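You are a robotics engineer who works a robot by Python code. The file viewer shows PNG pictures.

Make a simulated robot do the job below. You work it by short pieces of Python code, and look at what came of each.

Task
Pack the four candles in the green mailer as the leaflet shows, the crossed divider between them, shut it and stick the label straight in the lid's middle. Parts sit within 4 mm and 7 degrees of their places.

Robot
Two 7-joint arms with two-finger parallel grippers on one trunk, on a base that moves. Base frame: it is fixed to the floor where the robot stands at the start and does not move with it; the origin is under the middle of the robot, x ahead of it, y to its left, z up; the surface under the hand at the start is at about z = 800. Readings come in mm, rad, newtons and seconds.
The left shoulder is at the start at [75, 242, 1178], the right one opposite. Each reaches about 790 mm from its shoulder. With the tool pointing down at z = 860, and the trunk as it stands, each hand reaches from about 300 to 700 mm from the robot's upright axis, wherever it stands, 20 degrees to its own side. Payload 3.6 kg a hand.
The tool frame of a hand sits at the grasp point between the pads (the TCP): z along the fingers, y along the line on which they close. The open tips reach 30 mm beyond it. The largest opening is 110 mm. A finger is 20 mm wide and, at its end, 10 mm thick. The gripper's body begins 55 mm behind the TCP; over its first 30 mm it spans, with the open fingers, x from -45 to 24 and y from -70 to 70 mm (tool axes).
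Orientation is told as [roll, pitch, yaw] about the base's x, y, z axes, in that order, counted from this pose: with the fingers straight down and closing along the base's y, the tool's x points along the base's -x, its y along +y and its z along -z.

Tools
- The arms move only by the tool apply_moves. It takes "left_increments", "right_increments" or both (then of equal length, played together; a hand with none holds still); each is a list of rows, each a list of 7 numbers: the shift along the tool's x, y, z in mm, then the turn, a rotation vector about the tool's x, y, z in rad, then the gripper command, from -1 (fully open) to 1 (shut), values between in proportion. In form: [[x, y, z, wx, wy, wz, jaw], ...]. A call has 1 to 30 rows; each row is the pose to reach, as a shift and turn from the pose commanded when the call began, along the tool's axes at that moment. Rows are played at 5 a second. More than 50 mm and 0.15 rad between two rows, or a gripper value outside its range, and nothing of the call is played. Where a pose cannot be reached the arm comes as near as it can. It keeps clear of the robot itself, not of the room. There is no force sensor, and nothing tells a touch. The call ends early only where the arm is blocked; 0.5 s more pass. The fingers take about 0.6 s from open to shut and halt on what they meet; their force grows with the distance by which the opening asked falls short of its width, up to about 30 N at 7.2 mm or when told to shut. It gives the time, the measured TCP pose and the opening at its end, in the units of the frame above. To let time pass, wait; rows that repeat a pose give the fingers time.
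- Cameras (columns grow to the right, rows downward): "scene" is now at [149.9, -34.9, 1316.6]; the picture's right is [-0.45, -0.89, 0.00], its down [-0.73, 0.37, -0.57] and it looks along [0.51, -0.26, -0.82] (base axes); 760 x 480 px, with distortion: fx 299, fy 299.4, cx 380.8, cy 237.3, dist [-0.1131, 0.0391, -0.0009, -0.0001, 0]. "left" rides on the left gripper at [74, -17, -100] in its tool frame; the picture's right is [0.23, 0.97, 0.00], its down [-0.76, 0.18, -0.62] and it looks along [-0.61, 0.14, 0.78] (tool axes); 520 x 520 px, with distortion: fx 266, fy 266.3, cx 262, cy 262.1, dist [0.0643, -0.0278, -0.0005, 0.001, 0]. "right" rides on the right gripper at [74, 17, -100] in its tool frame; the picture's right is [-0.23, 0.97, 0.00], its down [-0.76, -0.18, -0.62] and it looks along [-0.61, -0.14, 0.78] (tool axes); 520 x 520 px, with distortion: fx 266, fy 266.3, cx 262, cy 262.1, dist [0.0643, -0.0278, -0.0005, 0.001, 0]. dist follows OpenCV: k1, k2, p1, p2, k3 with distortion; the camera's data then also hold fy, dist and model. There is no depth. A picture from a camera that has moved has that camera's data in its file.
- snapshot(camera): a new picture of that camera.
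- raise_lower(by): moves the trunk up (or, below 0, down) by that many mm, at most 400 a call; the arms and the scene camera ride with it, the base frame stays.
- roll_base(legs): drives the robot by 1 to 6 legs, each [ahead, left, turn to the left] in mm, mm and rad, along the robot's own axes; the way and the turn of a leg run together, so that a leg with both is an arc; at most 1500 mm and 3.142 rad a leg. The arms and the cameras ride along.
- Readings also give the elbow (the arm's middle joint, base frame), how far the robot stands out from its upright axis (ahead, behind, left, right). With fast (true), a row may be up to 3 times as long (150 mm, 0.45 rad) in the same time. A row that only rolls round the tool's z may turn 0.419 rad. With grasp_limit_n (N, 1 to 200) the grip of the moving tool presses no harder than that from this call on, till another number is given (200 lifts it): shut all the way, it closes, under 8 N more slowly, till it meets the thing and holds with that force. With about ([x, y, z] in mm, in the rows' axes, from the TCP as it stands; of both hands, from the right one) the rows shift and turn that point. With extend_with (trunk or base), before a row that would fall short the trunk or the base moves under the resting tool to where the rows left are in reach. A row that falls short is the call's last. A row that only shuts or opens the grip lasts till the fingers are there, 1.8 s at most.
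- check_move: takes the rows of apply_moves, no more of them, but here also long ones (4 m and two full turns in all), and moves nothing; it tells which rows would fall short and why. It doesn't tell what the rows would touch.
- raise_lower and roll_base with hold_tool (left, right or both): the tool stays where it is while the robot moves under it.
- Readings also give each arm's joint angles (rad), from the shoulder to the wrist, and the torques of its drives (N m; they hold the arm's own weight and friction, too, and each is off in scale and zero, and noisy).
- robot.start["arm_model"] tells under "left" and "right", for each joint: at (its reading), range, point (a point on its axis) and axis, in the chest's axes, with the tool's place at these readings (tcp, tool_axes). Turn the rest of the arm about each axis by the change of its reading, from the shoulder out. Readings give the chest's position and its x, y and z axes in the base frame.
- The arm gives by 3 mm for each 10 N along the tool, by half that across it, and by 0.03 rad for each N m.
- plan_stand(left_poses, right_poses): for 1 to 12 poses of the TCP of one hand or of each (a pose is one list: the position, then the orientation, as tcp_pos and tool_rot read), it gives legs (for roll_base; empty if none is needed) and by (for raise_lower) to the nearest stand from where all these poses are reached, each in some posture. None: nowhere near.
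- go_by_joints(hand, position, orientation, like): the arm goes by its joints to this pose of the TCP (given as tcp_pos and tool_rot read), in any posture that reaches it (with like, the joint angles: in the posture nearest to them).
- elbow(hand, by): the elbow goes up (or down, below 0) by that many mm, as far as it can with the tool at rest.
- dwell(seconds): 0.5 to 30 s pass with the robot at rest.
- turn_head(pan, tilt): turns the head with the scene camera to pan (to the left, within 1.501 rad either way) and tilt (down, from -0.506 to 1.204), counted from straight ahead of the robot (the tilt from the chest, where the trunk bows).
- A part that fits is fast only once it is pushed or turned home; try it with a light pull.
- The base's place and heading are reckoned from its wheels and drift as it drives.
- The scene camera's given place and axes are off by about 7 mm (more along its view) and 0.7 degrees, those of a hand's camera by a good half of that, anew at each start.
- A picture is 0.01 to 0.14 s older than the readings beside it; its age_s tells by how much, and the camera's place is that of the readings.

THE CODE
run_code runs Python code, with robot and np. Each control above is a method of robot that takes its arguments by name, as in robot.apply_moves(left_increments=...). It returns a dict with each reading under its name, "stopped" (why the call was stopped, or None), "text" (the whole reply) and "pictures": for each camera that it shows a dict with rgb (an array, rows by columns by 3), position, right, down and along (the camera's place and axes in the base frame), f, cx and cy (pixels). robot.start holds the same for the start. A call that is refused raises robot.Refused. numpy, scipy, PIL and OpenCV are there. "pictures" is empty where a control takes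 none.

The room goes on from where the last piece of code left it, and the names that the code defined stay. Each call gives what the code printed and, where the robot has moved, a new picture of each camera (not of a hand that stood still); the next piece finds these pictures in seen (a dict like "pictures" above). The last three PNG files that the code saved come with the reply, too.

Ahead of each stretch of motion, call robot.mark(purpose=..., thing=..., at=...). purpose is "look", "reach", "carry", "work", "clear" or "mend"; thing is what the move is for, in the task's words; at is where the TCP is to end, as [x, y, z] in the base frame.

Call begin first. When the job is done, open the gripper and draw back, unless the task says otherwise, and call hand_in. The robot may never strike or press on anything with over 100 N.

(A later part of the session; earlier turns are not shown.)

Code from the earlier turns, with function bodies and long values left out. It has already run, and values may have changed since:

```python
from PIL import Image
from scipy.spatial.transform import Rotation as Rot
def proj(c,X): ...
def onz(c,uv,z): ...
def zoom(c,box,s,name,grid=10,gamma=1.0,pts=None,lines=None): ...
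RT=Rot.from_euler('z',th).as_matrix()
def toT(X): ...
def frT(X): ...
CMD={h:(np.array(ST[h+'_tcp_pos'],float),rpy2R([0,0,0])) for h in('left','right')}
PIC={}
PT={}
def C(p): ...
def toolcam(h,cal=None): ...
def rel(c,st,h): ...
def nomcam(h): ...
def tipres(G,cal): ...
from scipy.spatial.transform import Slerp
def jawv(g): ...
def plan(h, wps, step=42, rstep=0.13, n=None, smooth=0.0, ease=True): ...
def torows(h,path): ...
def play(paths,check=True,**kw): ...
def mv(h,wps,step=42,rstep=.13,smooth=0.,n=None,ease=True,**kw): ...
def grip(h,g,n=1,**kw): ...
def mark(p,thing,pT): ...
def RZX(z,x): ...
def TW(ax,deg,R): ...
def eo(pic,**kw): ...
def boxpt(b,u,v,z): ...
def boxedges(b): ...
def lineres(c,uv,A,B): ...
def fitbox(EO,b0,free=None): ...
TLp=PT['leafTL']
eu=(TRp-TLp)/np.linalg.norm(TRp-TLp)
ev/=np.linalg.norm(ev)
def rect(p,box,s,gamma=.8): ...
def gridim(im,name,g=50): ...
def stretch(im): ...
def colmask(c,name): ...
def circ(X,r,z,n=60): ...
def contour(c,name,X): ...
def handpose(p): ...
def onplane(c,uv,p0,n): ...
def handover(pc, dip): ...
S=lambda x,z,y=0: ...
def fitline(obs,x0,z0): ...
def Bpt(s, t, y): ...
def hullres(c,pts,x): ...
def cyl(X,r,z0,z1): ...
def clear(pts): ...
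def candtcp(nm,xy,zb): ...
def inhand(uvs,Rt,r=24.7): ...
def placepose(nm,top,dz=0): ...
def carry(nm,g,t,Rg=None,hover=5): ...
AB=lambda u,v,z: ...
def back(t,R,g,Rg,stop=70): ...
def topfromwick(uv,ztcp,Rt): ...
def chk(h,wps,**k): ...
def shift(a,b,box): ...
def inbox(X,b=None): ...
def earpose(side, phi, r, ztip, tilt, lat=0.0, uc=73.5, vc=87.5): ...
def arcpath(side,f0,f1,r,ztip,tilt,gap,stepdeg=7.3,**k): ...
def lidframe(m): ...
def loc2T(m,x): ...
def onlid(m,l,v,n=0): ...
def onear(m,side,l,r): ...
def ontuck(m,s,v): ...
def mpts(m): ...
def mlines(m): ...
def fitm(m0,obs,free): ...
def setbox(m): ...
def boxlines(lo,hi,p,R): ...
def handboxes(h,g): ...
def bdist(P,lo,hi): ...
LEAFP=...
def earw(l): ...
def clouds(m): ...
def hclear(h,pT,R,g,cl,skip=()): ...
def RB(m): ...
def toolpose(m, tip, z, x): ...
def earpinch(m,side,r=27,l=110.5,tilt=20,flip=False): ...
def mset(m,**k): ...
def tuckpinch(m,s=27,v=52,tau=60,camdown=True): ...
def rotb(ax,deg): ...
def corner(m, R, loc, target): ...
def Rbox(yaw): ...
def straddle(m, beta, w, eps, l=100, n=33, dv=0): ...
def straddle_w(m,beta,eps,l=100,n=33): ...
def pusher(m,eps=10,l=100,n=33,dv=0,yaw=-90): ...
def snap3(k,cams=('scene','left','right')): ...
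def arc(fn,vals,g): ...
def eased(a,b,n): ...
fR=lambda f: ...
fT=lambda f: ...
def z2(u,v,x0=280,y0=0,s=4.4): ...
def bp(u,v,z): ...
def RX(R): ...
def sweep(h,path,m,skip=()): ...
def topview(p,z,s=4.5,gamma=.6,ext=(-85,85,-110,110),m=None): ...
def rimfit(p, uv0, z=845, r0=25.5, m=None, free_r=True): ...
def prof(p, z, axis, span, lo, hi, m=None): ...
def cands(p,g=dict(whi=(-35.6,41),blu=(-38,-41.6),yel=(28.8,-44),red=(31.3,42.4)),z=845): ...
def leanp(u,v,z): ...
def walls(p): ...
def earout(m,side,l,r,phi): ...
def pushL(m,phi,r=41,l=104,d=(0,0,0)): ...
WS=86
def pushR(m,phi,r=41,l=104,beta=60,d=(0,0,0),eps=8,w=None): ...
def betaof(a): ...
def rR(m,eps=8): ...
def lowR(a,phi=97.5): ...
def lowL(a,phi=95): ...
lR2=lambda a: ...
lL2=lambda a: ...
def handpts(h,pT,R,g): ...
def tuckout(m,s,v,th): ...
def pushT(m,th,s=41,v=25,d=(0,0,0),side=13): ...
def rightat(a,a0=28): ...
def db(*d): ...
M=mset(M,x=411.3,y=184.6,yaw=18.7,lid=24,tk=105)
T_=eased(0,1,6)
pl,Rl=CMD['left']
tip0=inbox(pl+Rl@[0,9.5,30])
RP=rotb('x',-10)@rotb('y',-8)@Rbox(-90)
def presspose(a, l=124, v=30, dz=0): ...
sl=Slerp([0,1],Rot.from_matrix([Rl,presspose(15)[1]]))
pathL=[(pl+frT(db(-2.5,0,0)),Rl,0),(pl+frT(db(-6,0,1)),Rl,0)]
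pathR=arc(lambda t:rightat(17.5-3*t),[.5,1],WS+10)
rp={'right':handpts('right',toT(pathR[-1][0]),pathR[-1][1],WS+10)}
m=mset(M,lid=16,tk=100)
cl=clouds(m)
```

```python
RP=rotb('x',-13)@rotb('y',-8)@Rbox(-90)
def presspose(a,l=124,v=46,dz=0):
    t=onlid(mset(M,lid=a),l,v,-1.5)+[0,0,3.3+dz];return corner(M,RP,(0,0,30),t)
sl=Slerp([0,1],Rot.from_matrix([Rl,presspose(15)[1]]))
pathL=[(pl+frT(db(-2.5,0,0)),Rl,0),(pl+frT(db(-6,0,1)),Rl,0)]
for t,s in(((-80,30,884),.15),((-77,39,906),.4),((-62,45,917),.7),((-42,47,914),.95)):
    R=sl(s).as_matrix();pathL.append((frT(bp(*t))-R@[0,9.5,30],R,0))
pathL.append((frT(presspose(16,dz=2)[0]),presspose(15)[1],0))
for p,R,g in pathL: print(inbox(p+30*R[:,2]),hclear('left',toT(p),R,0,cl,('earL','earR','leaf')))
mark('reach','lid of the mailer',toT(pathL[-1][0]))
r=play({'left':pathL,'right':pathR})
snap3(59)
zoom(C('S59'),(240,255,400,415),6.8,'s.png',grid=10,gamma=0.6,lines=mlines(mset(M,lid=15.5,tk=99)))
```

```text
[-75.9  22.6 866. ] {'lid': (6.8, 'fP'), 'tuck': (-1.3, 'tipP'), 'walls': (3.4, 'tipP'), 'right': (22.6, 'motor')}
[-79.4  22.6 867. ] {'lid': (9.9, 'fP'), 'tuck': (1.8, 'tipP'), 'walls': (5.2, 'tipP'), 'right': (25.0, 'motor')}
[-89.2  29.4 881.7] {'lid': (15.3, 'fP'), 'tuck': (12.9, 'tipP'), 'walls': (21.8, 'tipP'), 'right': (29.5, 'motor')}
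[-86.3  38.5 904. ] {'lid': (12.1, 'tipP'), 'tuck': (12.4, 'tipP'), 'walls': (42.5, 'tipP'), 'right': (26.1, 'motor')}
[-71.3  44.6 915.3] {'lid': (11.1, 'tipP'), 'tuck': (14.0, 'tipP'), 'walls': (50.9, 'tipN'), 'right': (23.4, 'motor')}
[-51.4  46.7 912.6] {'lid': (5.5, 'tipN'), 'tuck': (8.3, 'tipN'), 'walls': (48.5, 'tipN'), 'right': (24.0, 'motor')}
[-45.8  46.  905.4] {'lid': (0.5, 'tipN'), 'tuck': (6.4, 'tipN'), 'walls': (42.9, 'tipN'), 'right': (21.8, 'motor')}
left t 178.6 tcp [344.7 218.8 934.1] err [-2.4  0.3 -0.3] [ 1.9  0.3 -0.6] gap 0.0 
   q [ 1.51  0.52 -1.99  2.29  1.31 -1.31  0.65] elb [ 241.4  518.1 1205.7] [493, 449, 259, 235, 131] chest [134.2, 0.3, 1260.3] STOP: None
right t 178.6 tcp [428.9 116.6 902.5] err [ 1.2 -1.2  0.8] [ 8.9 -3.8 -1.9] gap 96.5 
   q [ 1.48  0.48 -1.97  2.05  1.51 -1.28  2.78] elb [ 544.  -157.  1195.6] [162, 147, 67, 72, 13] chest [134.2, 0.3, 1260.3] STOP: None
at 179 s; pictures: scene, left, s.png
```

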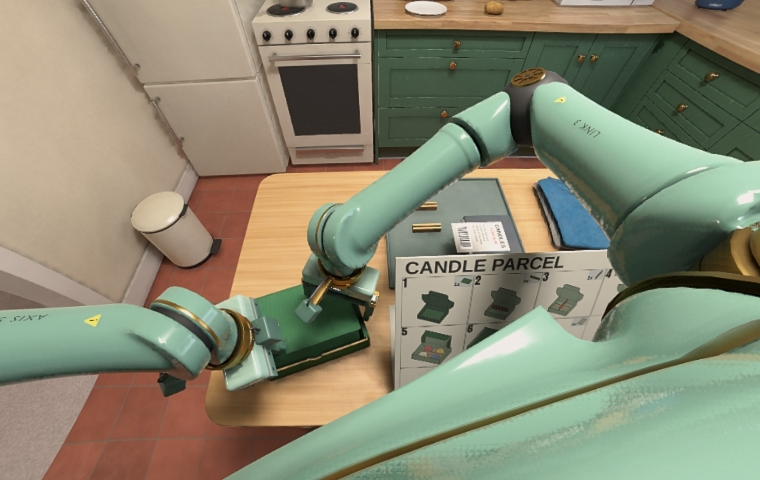

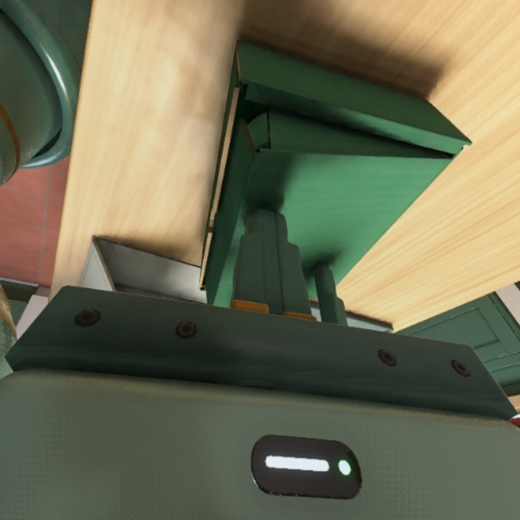

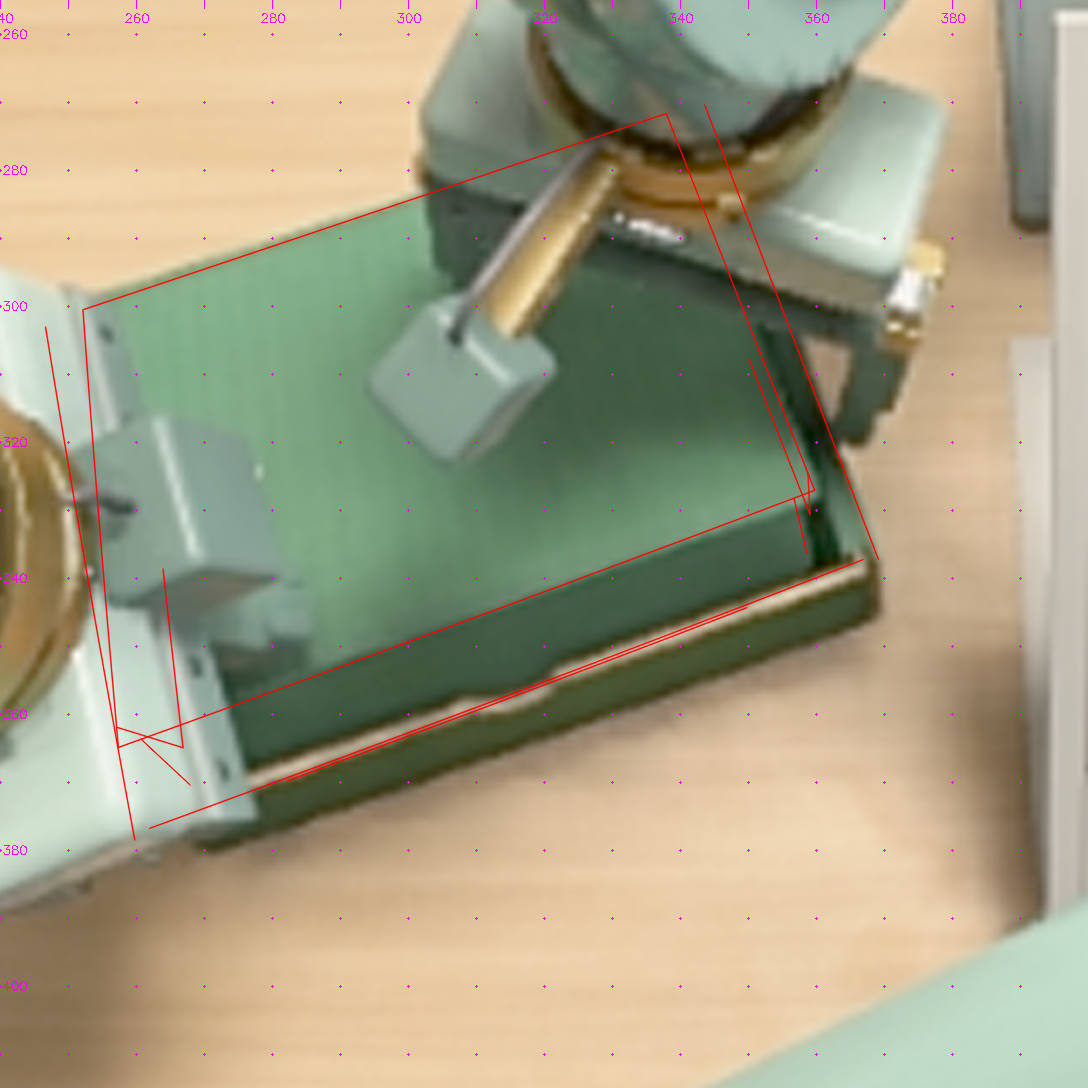

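```python
M=mset(M,x=411.5,y=184.5,yaw=18.4);setbox(M)
pr,Rr=CMD['right']
pathL=arc(lambda a:presspose(a),eased(16,-1.2,11),0)
pathR=[(pr,Rr,WS+10)]*2+plan('right',[(toT(pr)+[6,0,25],Rr,WS),(toT(pr)+[40,-10,95],Rr,30)],n=8,smooth=.3)
cl=clouds(mset(M,lid=10));print([hclear('right',toT(p),R,g,{'leaf':LEAFP})['leaf'][0] for p,R,g in pathR])
mark('work','lid of the mailer: press it home',toT(pathL[-1][0]))
r=play({'left':pathL,'right':pathR})
snap3(60);M6=mset(M,lid=0,tk=89)
zoom(C('S60'),(240,255,400,415),6.8,'s.png',grid=10,gamma=0.6)
zoom(C('L60'),(160,20,520,330),3,'l.png',grid=10,gamma=0.6)
```

```text
[22.2, 22.2, 23.8, 26.6, 29.8, 27.8, 26.5, 28.4, 29.6, 30.0]
left t 181.4 tcp [342.7 217.4 895.2] err [ 0.2  0.3 -0.4] [ 1.6  1.2 -2.6] gap 0.0 
   q [ 1.42  0.51 -2.02  2.22  1.19 -1.27  0.62] elb [ 238.1  511.9 1180.1] [490, 441, 250, 228, 133] chest [134.1, 0.3, 1260.3] STOP: None
right t 181.4 tcp [468.4 109.4 996.9] err [0.7 1.6 0.2] [4.5 1.9 0.6] gap 30.4 
   q [ 1.71  0.59 -1.88  2.1   1.84 -1.38  2.65] elb [ 549.1 -185.7 1262.8] [205, 220, 152, 113, 78] chest [134.1, 0.3, 1260.3] STOP: None
at 181 s; pictures: scene, right, left, s.png, l.png
```

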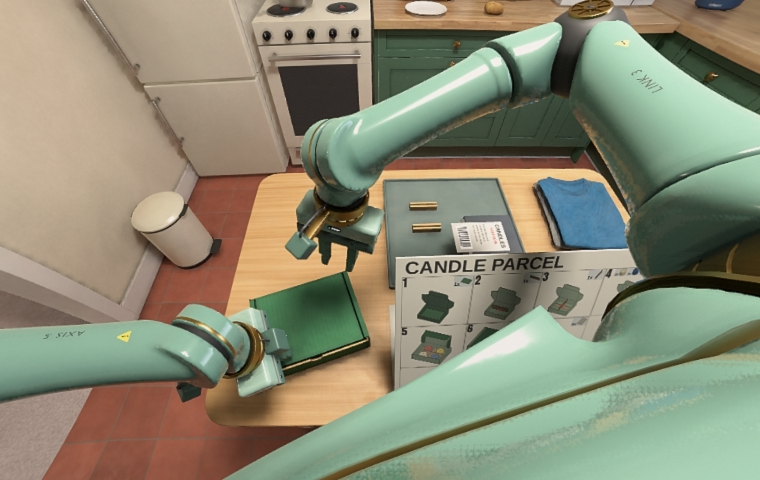

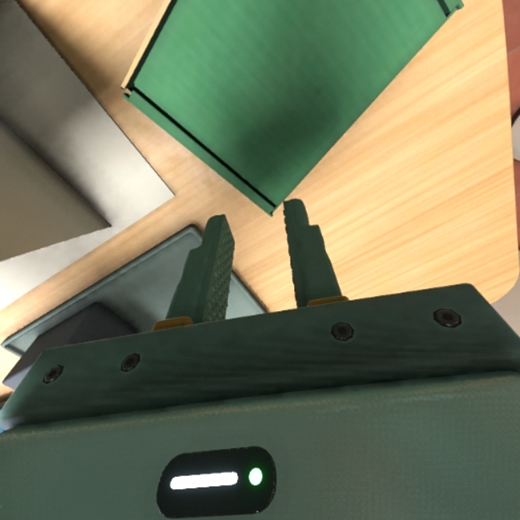

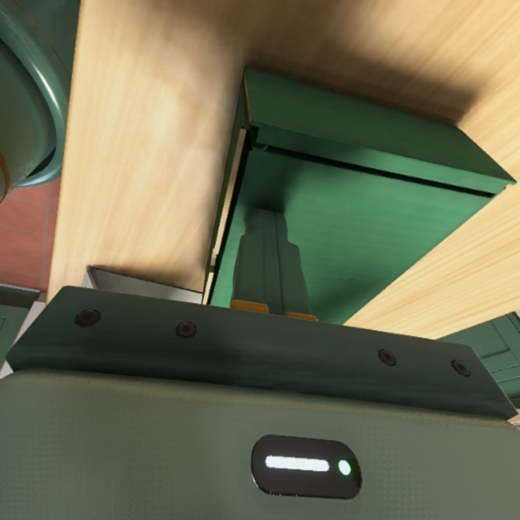

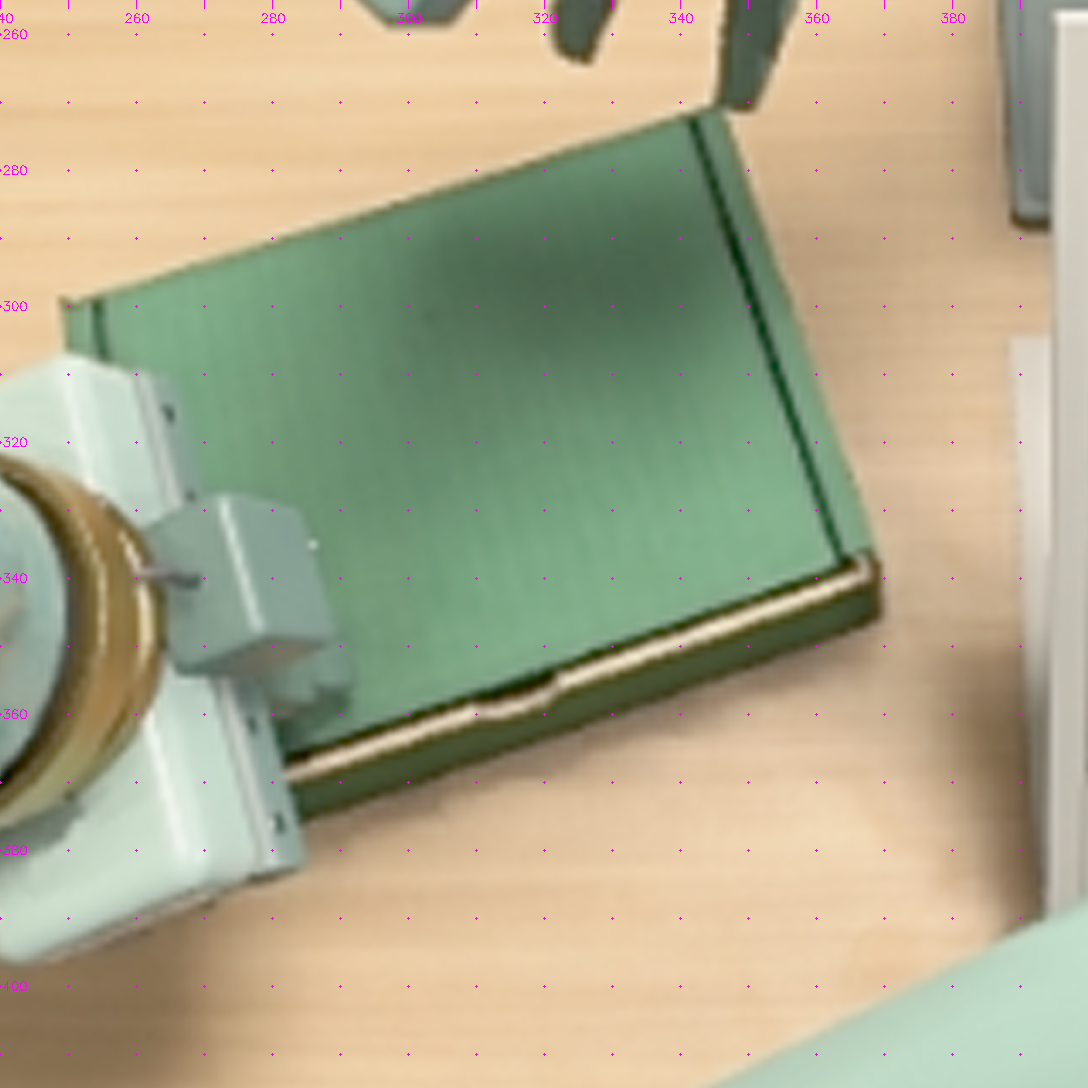

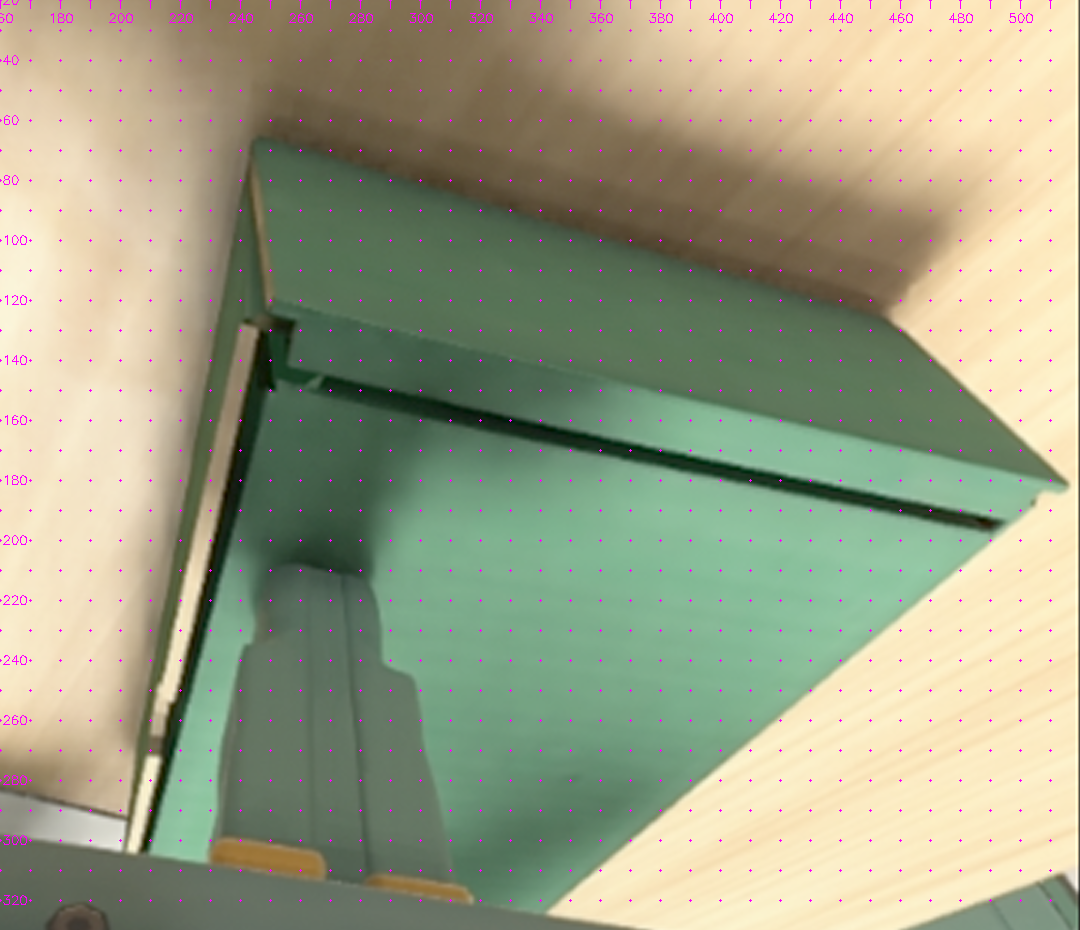

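```python
pl,Rl=CMD['left']
mark('work','lid of the mailer: press it home',toT(pl)+[0,0,-4])
r=mv('left',[(toT(pl)+[0,0,-4],Rl,0)],n=3,ease=False)
snap3(61)
zoom(C('L61'),(160,20,520,330),3,'l.png',grid=10,gamma=0.6)
a=PIC['R60']['rgb'].astype(float);b=PIC['R61']['rgb'].astype(float)
g_=lambda x:(255*(x.mean(2)/255)**.6)
zoom(np.stack([g_(a),g_(b),g_(b)],2).astype(np.uint8),(100,0,320,230),4.5,'r.png',grid=0)
```

```text
left t 182.3 tcp [341.7 217.2 893.5] err [-0.8  0.1  1.9] [ 5.  -2.8 -2.5] gap 0.0 
   q [ 1.41  0.51 -2.02  2.22  1.18 -1.28  0.62] elb [ 239.4  512.5 1173.9] [490, 439, 249, 227, 135] chest [133.9, -0.2, 1260.9] STOP: None
at 182 s; pictures: scene, left, l.png, r.png
```

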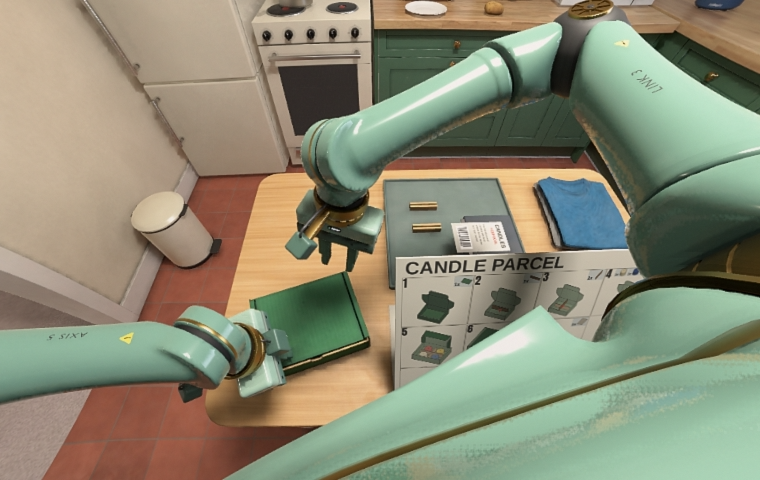

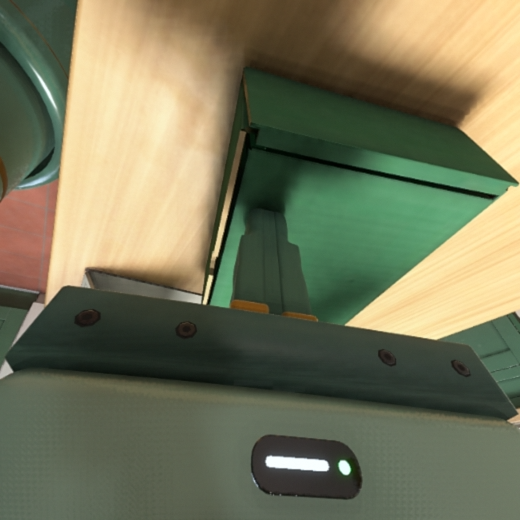

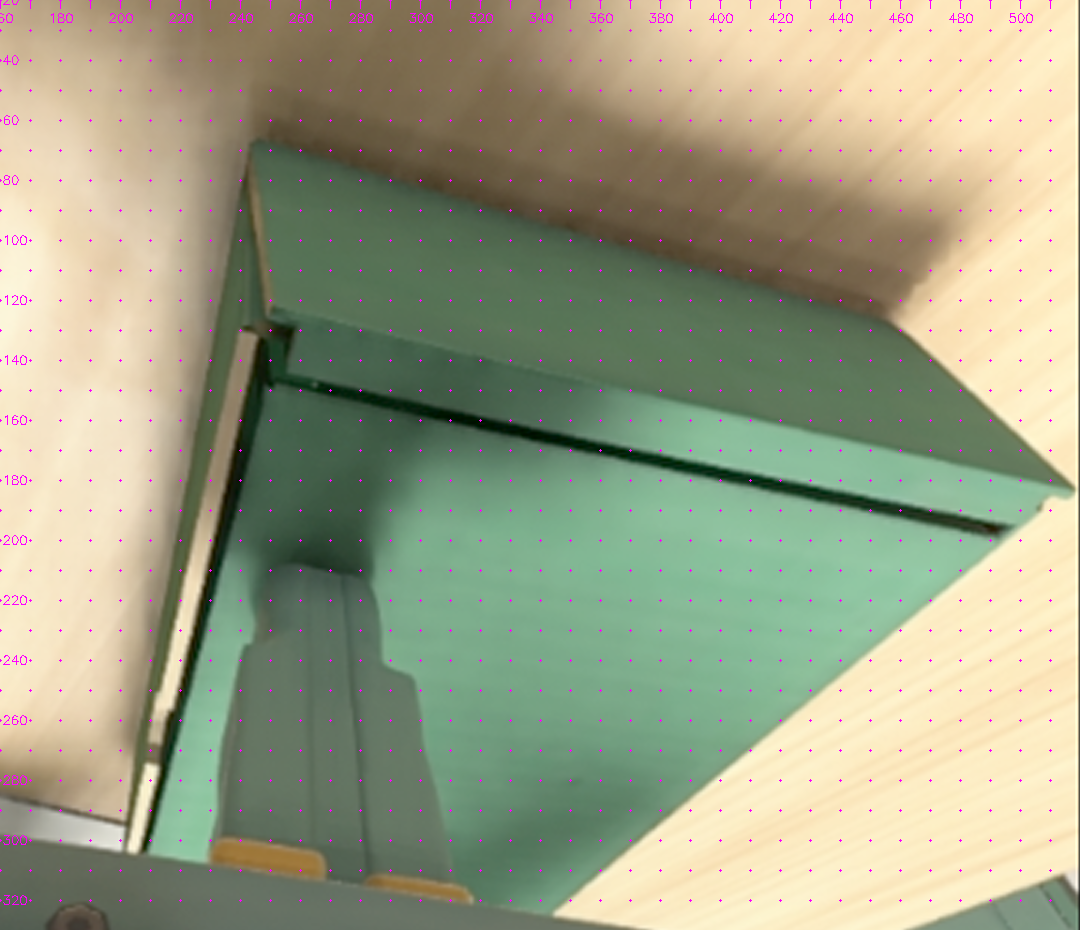

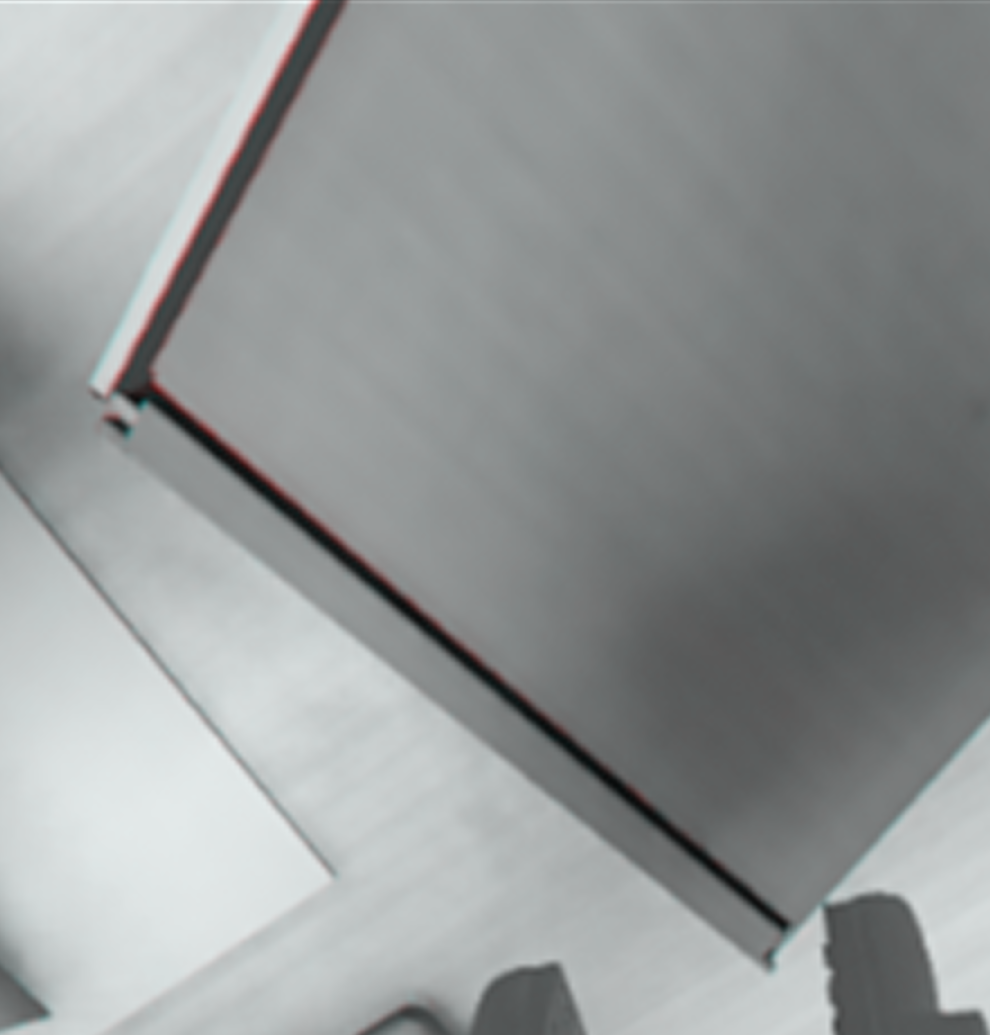

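```python
LC=frT(np.array([568,-150,882.]))
L_=[]
for k in PIC:
    c=C(k);d=LC-c['position'];z=d@c['along']
    if z>0:
        x=np.array([d@c['right'],d@c['down']])/z
        if np.abs(x).max()<1.15:
            q=proj(c,LC);L_.append((round(np.linalg.norm(d)),k,q.round(),toT(c['position']).round()))
for x in sorted(L_,key=lambda t:t[0])[:16]: print(x)
zoom(C('S60'),(435,205,535,270),11,'s.png',grid=10,gamma=0.8)
zoom(C('L41'),(160,100,260,200),10,'l.png',grid=10,gamma=0.7)
zoom(C('R51'),(0,230,130,400),6,'r.png',grid=10,gamma=0.7)
```

```text
(103, 'R9', array([522.,  53.]), array([ 628., -167.,  964.]))
(154, 'R29', array([ -3., -27.]), array([ 500., -109., 1013.]))
(195, 'R19', array([567.,  51.]), array([ 603., -275., 1027.]))
(243, 'R3', array([517., -45.]), array([ 703., -146., 1084.]))
(305, 'R21', array([308.,  50.]), array([ 574., -192., 1184.]))
(366, 'R0', array([331., 198.]), array([ 435., -270., 1202.]))
(376, 'R59', array([100., 479.]), array([ 371.,  144., 1010.]))
(377, 'R27', array([-42., 389.]), array([310., 112., 962.]))
(377, 'R58', array([100., 476.]), array([ 371.,  144., 1012.]))
(378, 'R56', array([101., 467.]), array([ 374.,  145., 1018.]))
(378, 'R57', array([102., 467.]), array([ 374.,  145., 1018.]))
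(380, 'R55', array([101., 463.]), array([ 375.,  146., 1023.]))
(383, 'R40', array([-14., 246.]), array([ 400.,  121., 1093.]))
(384, 'R54', array([ 96., 463.]), array([ 376.,  150., 1025.]))
(387, 'R51', array([ 32., 331.]), array([ 455.,  142., 1109.]))
(393, 'R60', array([111., 370.]), array([ 411.,  135., 1103.]))
at 182 s; pictures: s.png, l.png, r.png
```

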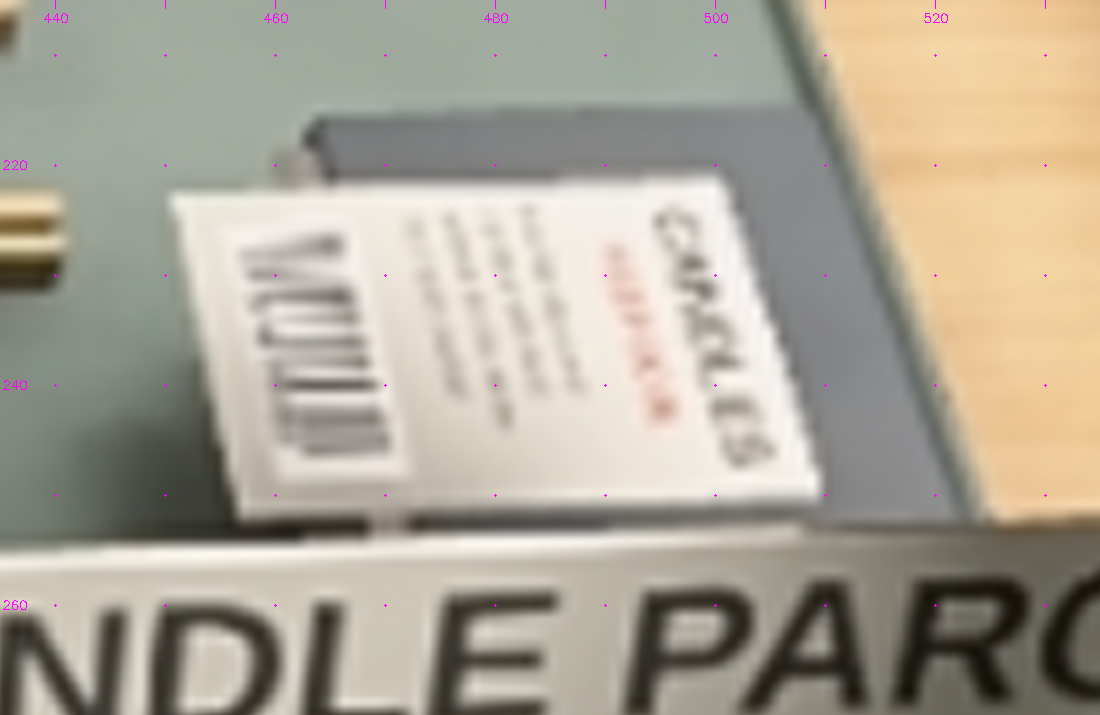

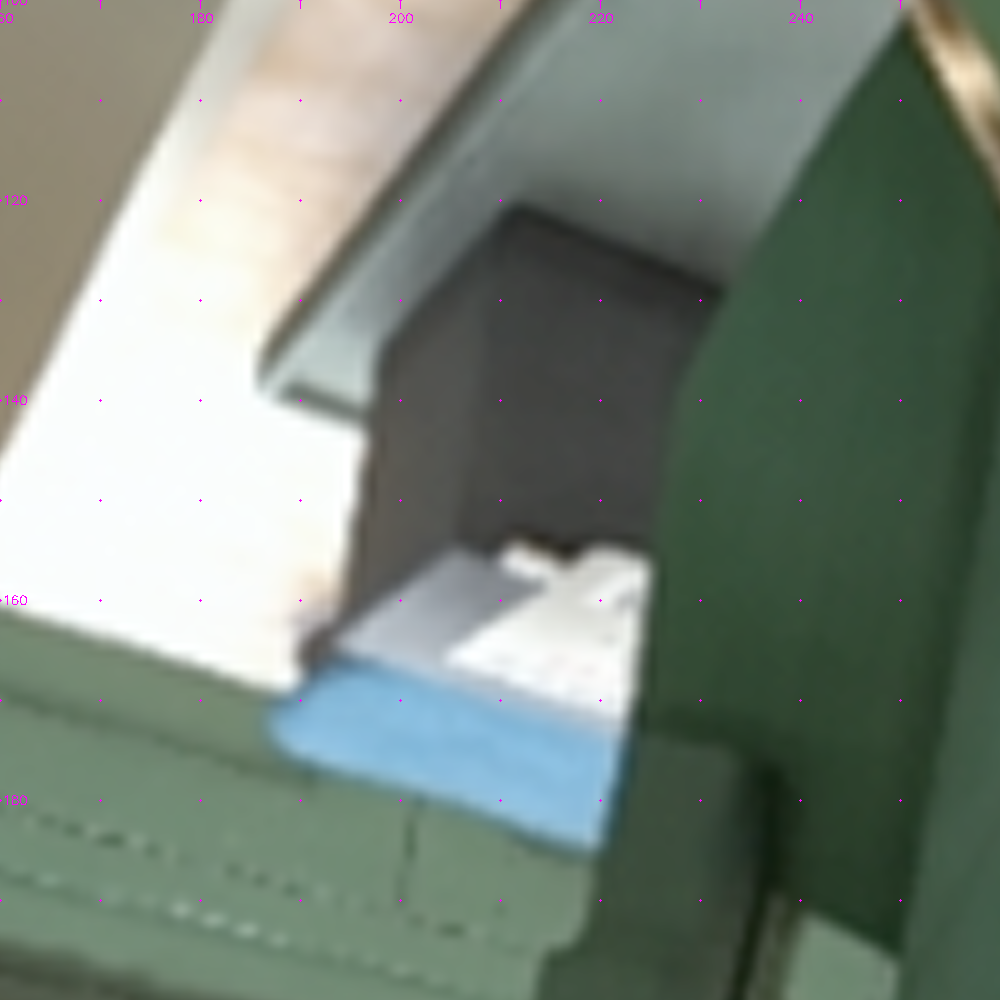

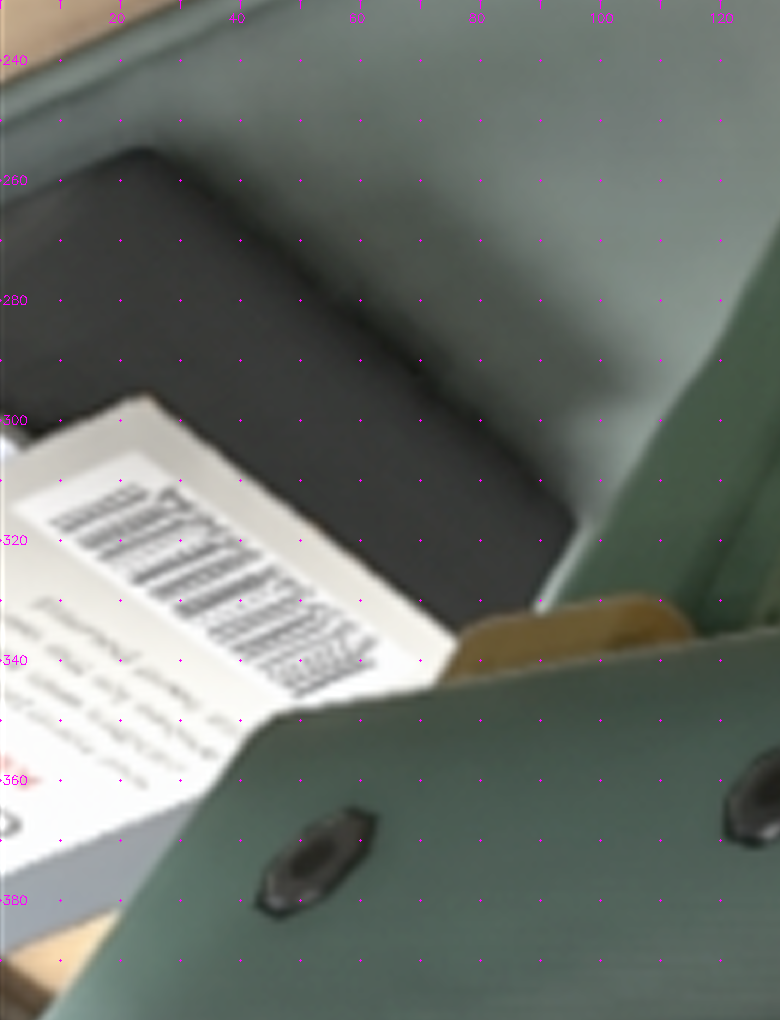

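```python
zoom(C('R21'),(220,0,420,130),5.5,'s.png',grid=10,gamma=0.8)
zoom(C('R0'),(250,130,420,260),6.5,'l.png',grid=10,gamma=0.8)
zoom(C('R9'),(300,0,520,300),3.5,'r.png',grid=10,gamma=0.7)
print({k:toT(v).round(1) for k,v in PT.items() if k.startswith(('lab','dis','bar','peel'))}, list(PT))
print(TLp,eu,ev, list(PIC)[:40])
```

```text
{'lab1': array([ 528.4, -233.5,  883.1]), 'lab2': array([ 530.9, -119. ,  882.1]), 'lab3': array([ 606.7, -120.7,  882.4]), 'lab4': array([ 604.8, -235.2,  883.1])} ['spot', 'fBL', 'earL', 'yel', 'whi', 'blu', 'lLt', 'lRt', 'lLb', 'lRb', 'lrL', 'lrR', 'sLt', 'sRt', 'wFL', 'wFR', 'leafTL', 'earLk', 'earR', 'red', 'sLb', 'srL', 'srR', 'base', 'earRk', 'lab1', 'lab2', 'lab3', 'lab4', 'sRb', 'fBR', 'lidR', 'fFL', 'b1', 'b2', 'b3', 'aRt', 'aLt', 'aRb', 'bF', 'wB', 'earL2', 'earLk2', 'earR2', 'earRk2', 'yel2', 'wFL2', 'wFR2', 'whi2', 'blu2', 'red2', 'bF2']
[ 393.3 -147.9 1059.3] [-0.4 -0.9  0. ] [-0.5  0.2 -0.9] ['S0', 'L0', 'R0', 'L1', 'S2', 'L2', 'R2', 'R3', 'S3', 'R4', 'R5', 'R6', 'L6', 'S6', 'S1', 'R7', 'L7', 'S7', 'R8', 'R9', 'S9', 'L9', 'R10', 'S10', 'L10', 'S11', 'L11', 'S12', 'L12', 'L13', 'L14', 'S15', 'L15', 'R16', 'R17', 'R18', 'R19', 'S19', 'R20', 'R21']
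at 182 s; pictures: s.png, l.png, r.png
```

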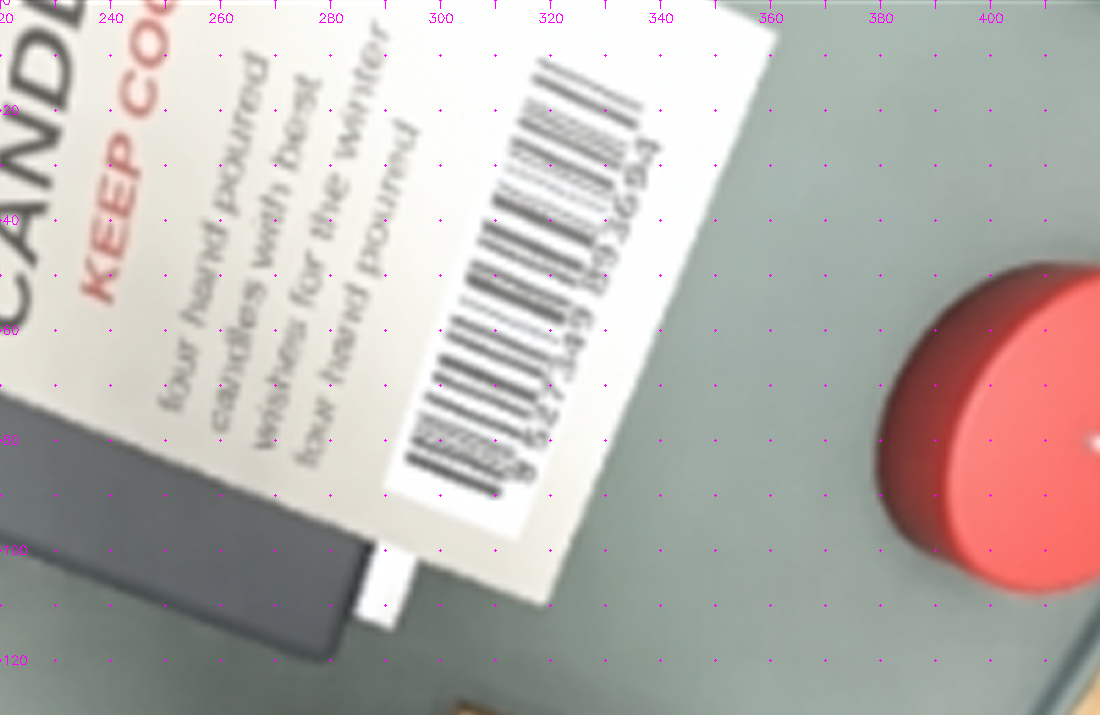

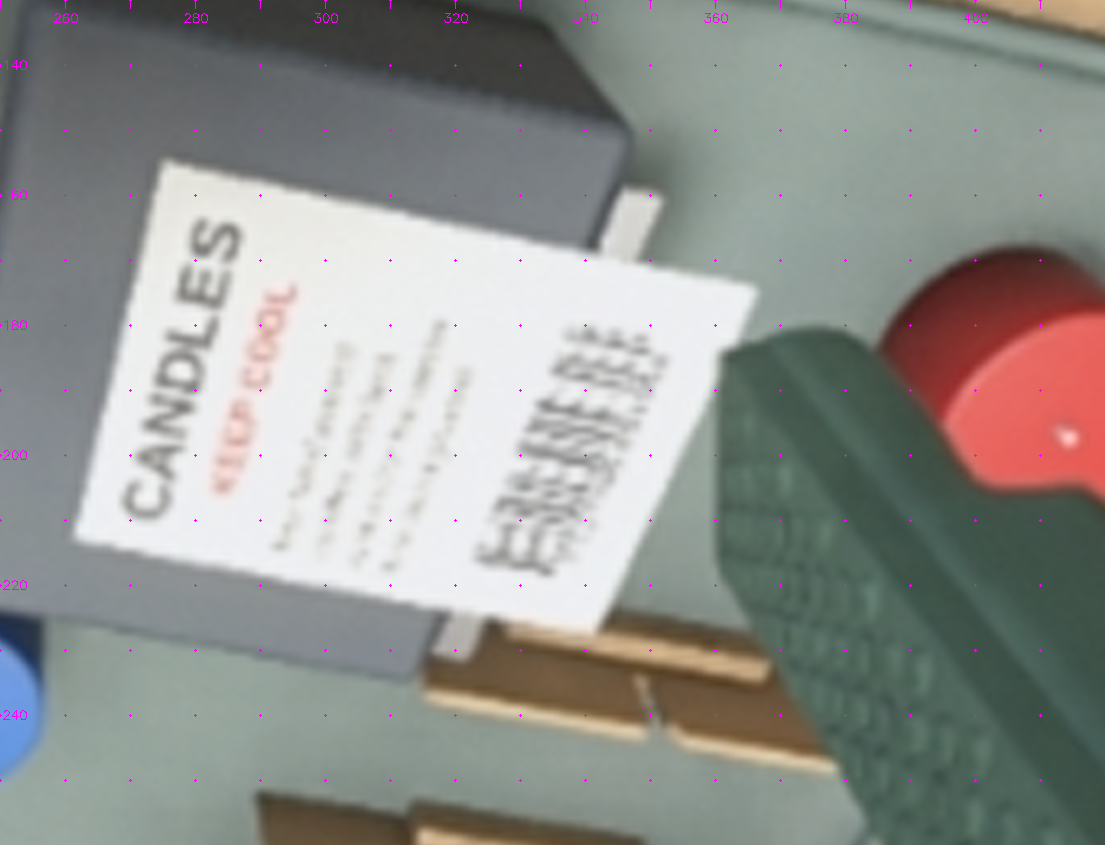

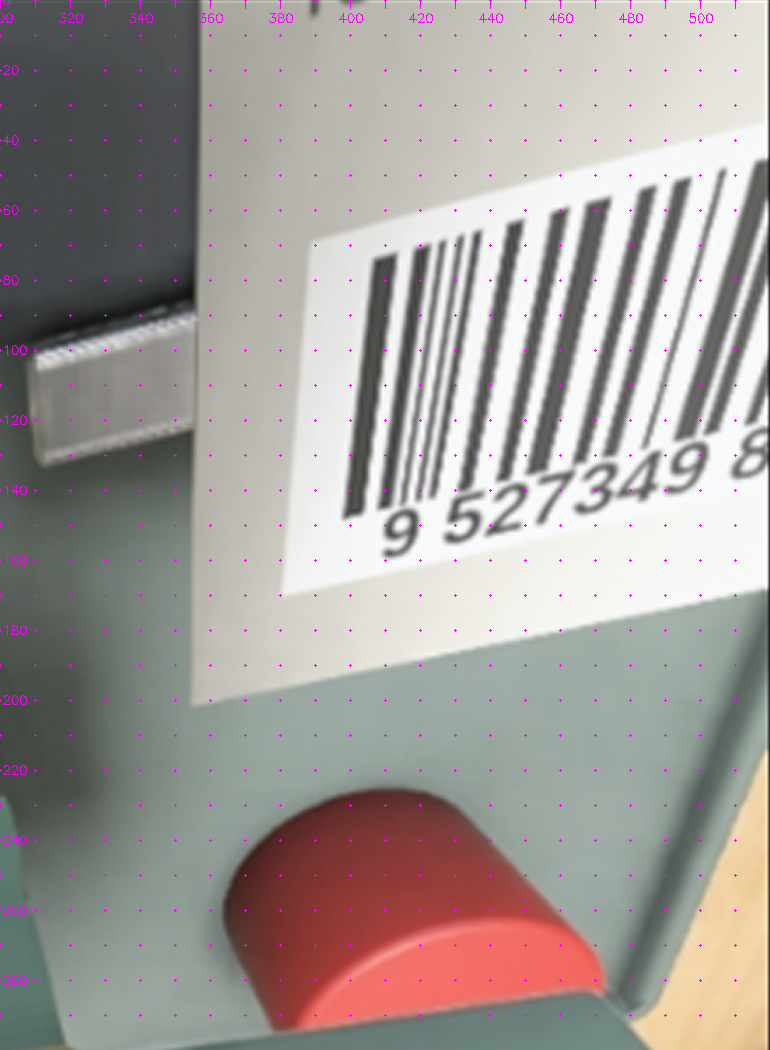

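```python
best=[]
X=TLp+np.array([0,0,0])
for k in PIC:
    c=C(k);P=TLp+110*eu+200*ev;d=P-c['position'];z=d@c['along']
    if z>0 and abs(d@c['right'])/z<1.1 and abs(d@c['down'])/z<1.0 and toT(c['position'])[0]<400: best.append((round(np.linalg.norm(d)),k,round(abs(d@np.cross(eu,ev))/np.linalg.norm(d),2)))
print(sorted(best)[:25])
print(toT(TLp),toT(eu),toT(ev))
for uv in((312,132),(309,102),(355,122)): print('bar',toT(onz(C('R9'),uv,881.5)))
print('corner',toT(onz(C('R9'),(354.5,201.5),882.3)),toT(onz(C('R9'),(519,168),882.3)))
for uv in((291,114),(285,111),(295.5,101)): print('bar21',toT(onz(C('R21'),uv,881.5)))
for uv in((319.5,110),(361,6.5)): print('c21',toT(onz(C('R21'),uv,882.3)))
for k in('S0','S2'):
    pass
im=np.concatenate([rect(k,(-180,0,260,310),2.2) for k in('S0',)],0);Image.fromarray(im).save('s.png')
```

```text
[(290, 'L44', np.float64(0.12)), (293, 'L45', np.float64(0.1)), (313, 'L43', np.float64(0.16)), (360, 'L58', np.float64(0.29)), (363, 'L56', np.float64(0.31)), (363, 'L57', np.float64(0.29)), (365, 'L46', np.float64(0.16)), (369, 'L47', np.float64(0.15)), (383, 'L55', np.float64(0.36)), (392, 'L60', np.float64(0.2)), (392, 'L61', np.float64(0.2)), (402, 'L59', np.float64(0.24)), (440, 'L54', np.float64(0.2)), (452, 'L53', np.float64(0.22)), (473, 'S0', np.float64(0.77)), (487, 'L42', np.float64(0.05)), (487, 'L52', np.float64(0.16)), (525, 'L51', np.float64(0.14)), (537, 'S6', np.float64(0.65)), (538, 'S15', np.float64(0.65)), (538, 'S35', np.float64(0.65)), (538, 'S36', np.float64(0.65)), (538, 'S37', np.float64(0.65)), (538, 'S38', np.float64(0.65)), (538, 'S39', np.float64(0.65))]
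[ 419.4   24.8 1059.3] [-0. -1.  0.] [-0.5  0.  -0.9]
bar [ 618.1 -145.   881.5]
bar [ 618.  -152.3  881.5]
bar [ 606.4 -144.5  881.5]
corner [ 607.  -120.8  882.3] [ 559.6 -119.7  882.3]
bar21 [ 617.4 -146.9  881.5]
bar21 [ 616.7 -153.5  881.5]
bar21 [ 605.9 -146.7  881.5]
c21 [ 606.1 -121.4  882.3]
c21 [ 530.8 -120.6  882.3]
at 182 s; pictures: s.png
```

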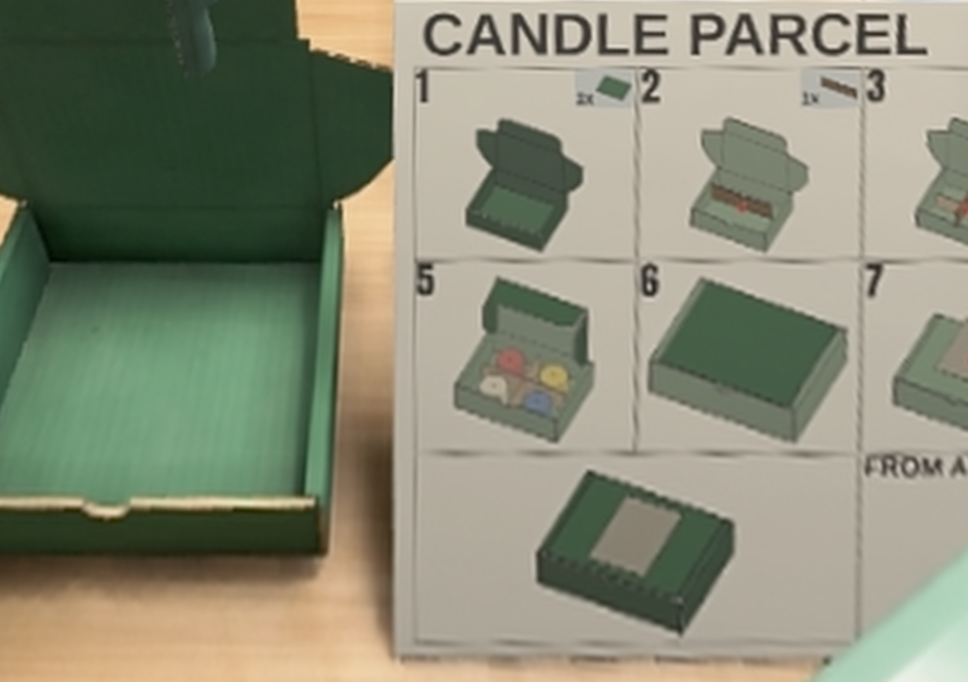

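```python
Image.fromarray(rect('S0',(150,0,440,310),3.4)).save('s.png')
print([(k,toT(C(k)['position']).round(),toT(C(k)['along']).round(1)) for k in ('L0','L1','L2','R2','S1','S2')])
Image.fromarray(rect('S2',(150,0,440,310),3.4)).save('l.png')
```

```text
[('L0', array([ 255.,  100., 1243.]), array([ 0.5,  0.4, -0.8])), ('L1', array([ 256.,  101., 1322.]), array([ 0.5,  0.4, -0.8])), ('L2', array([ 347.,  141., 1323.]), array([ 0.5,  0.4, -0.8])), ('R2', array([ 527., -230., 1283.]), array([ 0.6,  0.1, -0.8])), ('S1', array([ 125.,   19., 1398.]), array([ 0.6, -0. , -0.8])), ('S2', array([ 216.,   59., 1398.]), array([ 0.6, -0. , -0.8]))]
at 182 s; pictures: s.png, l.png
```

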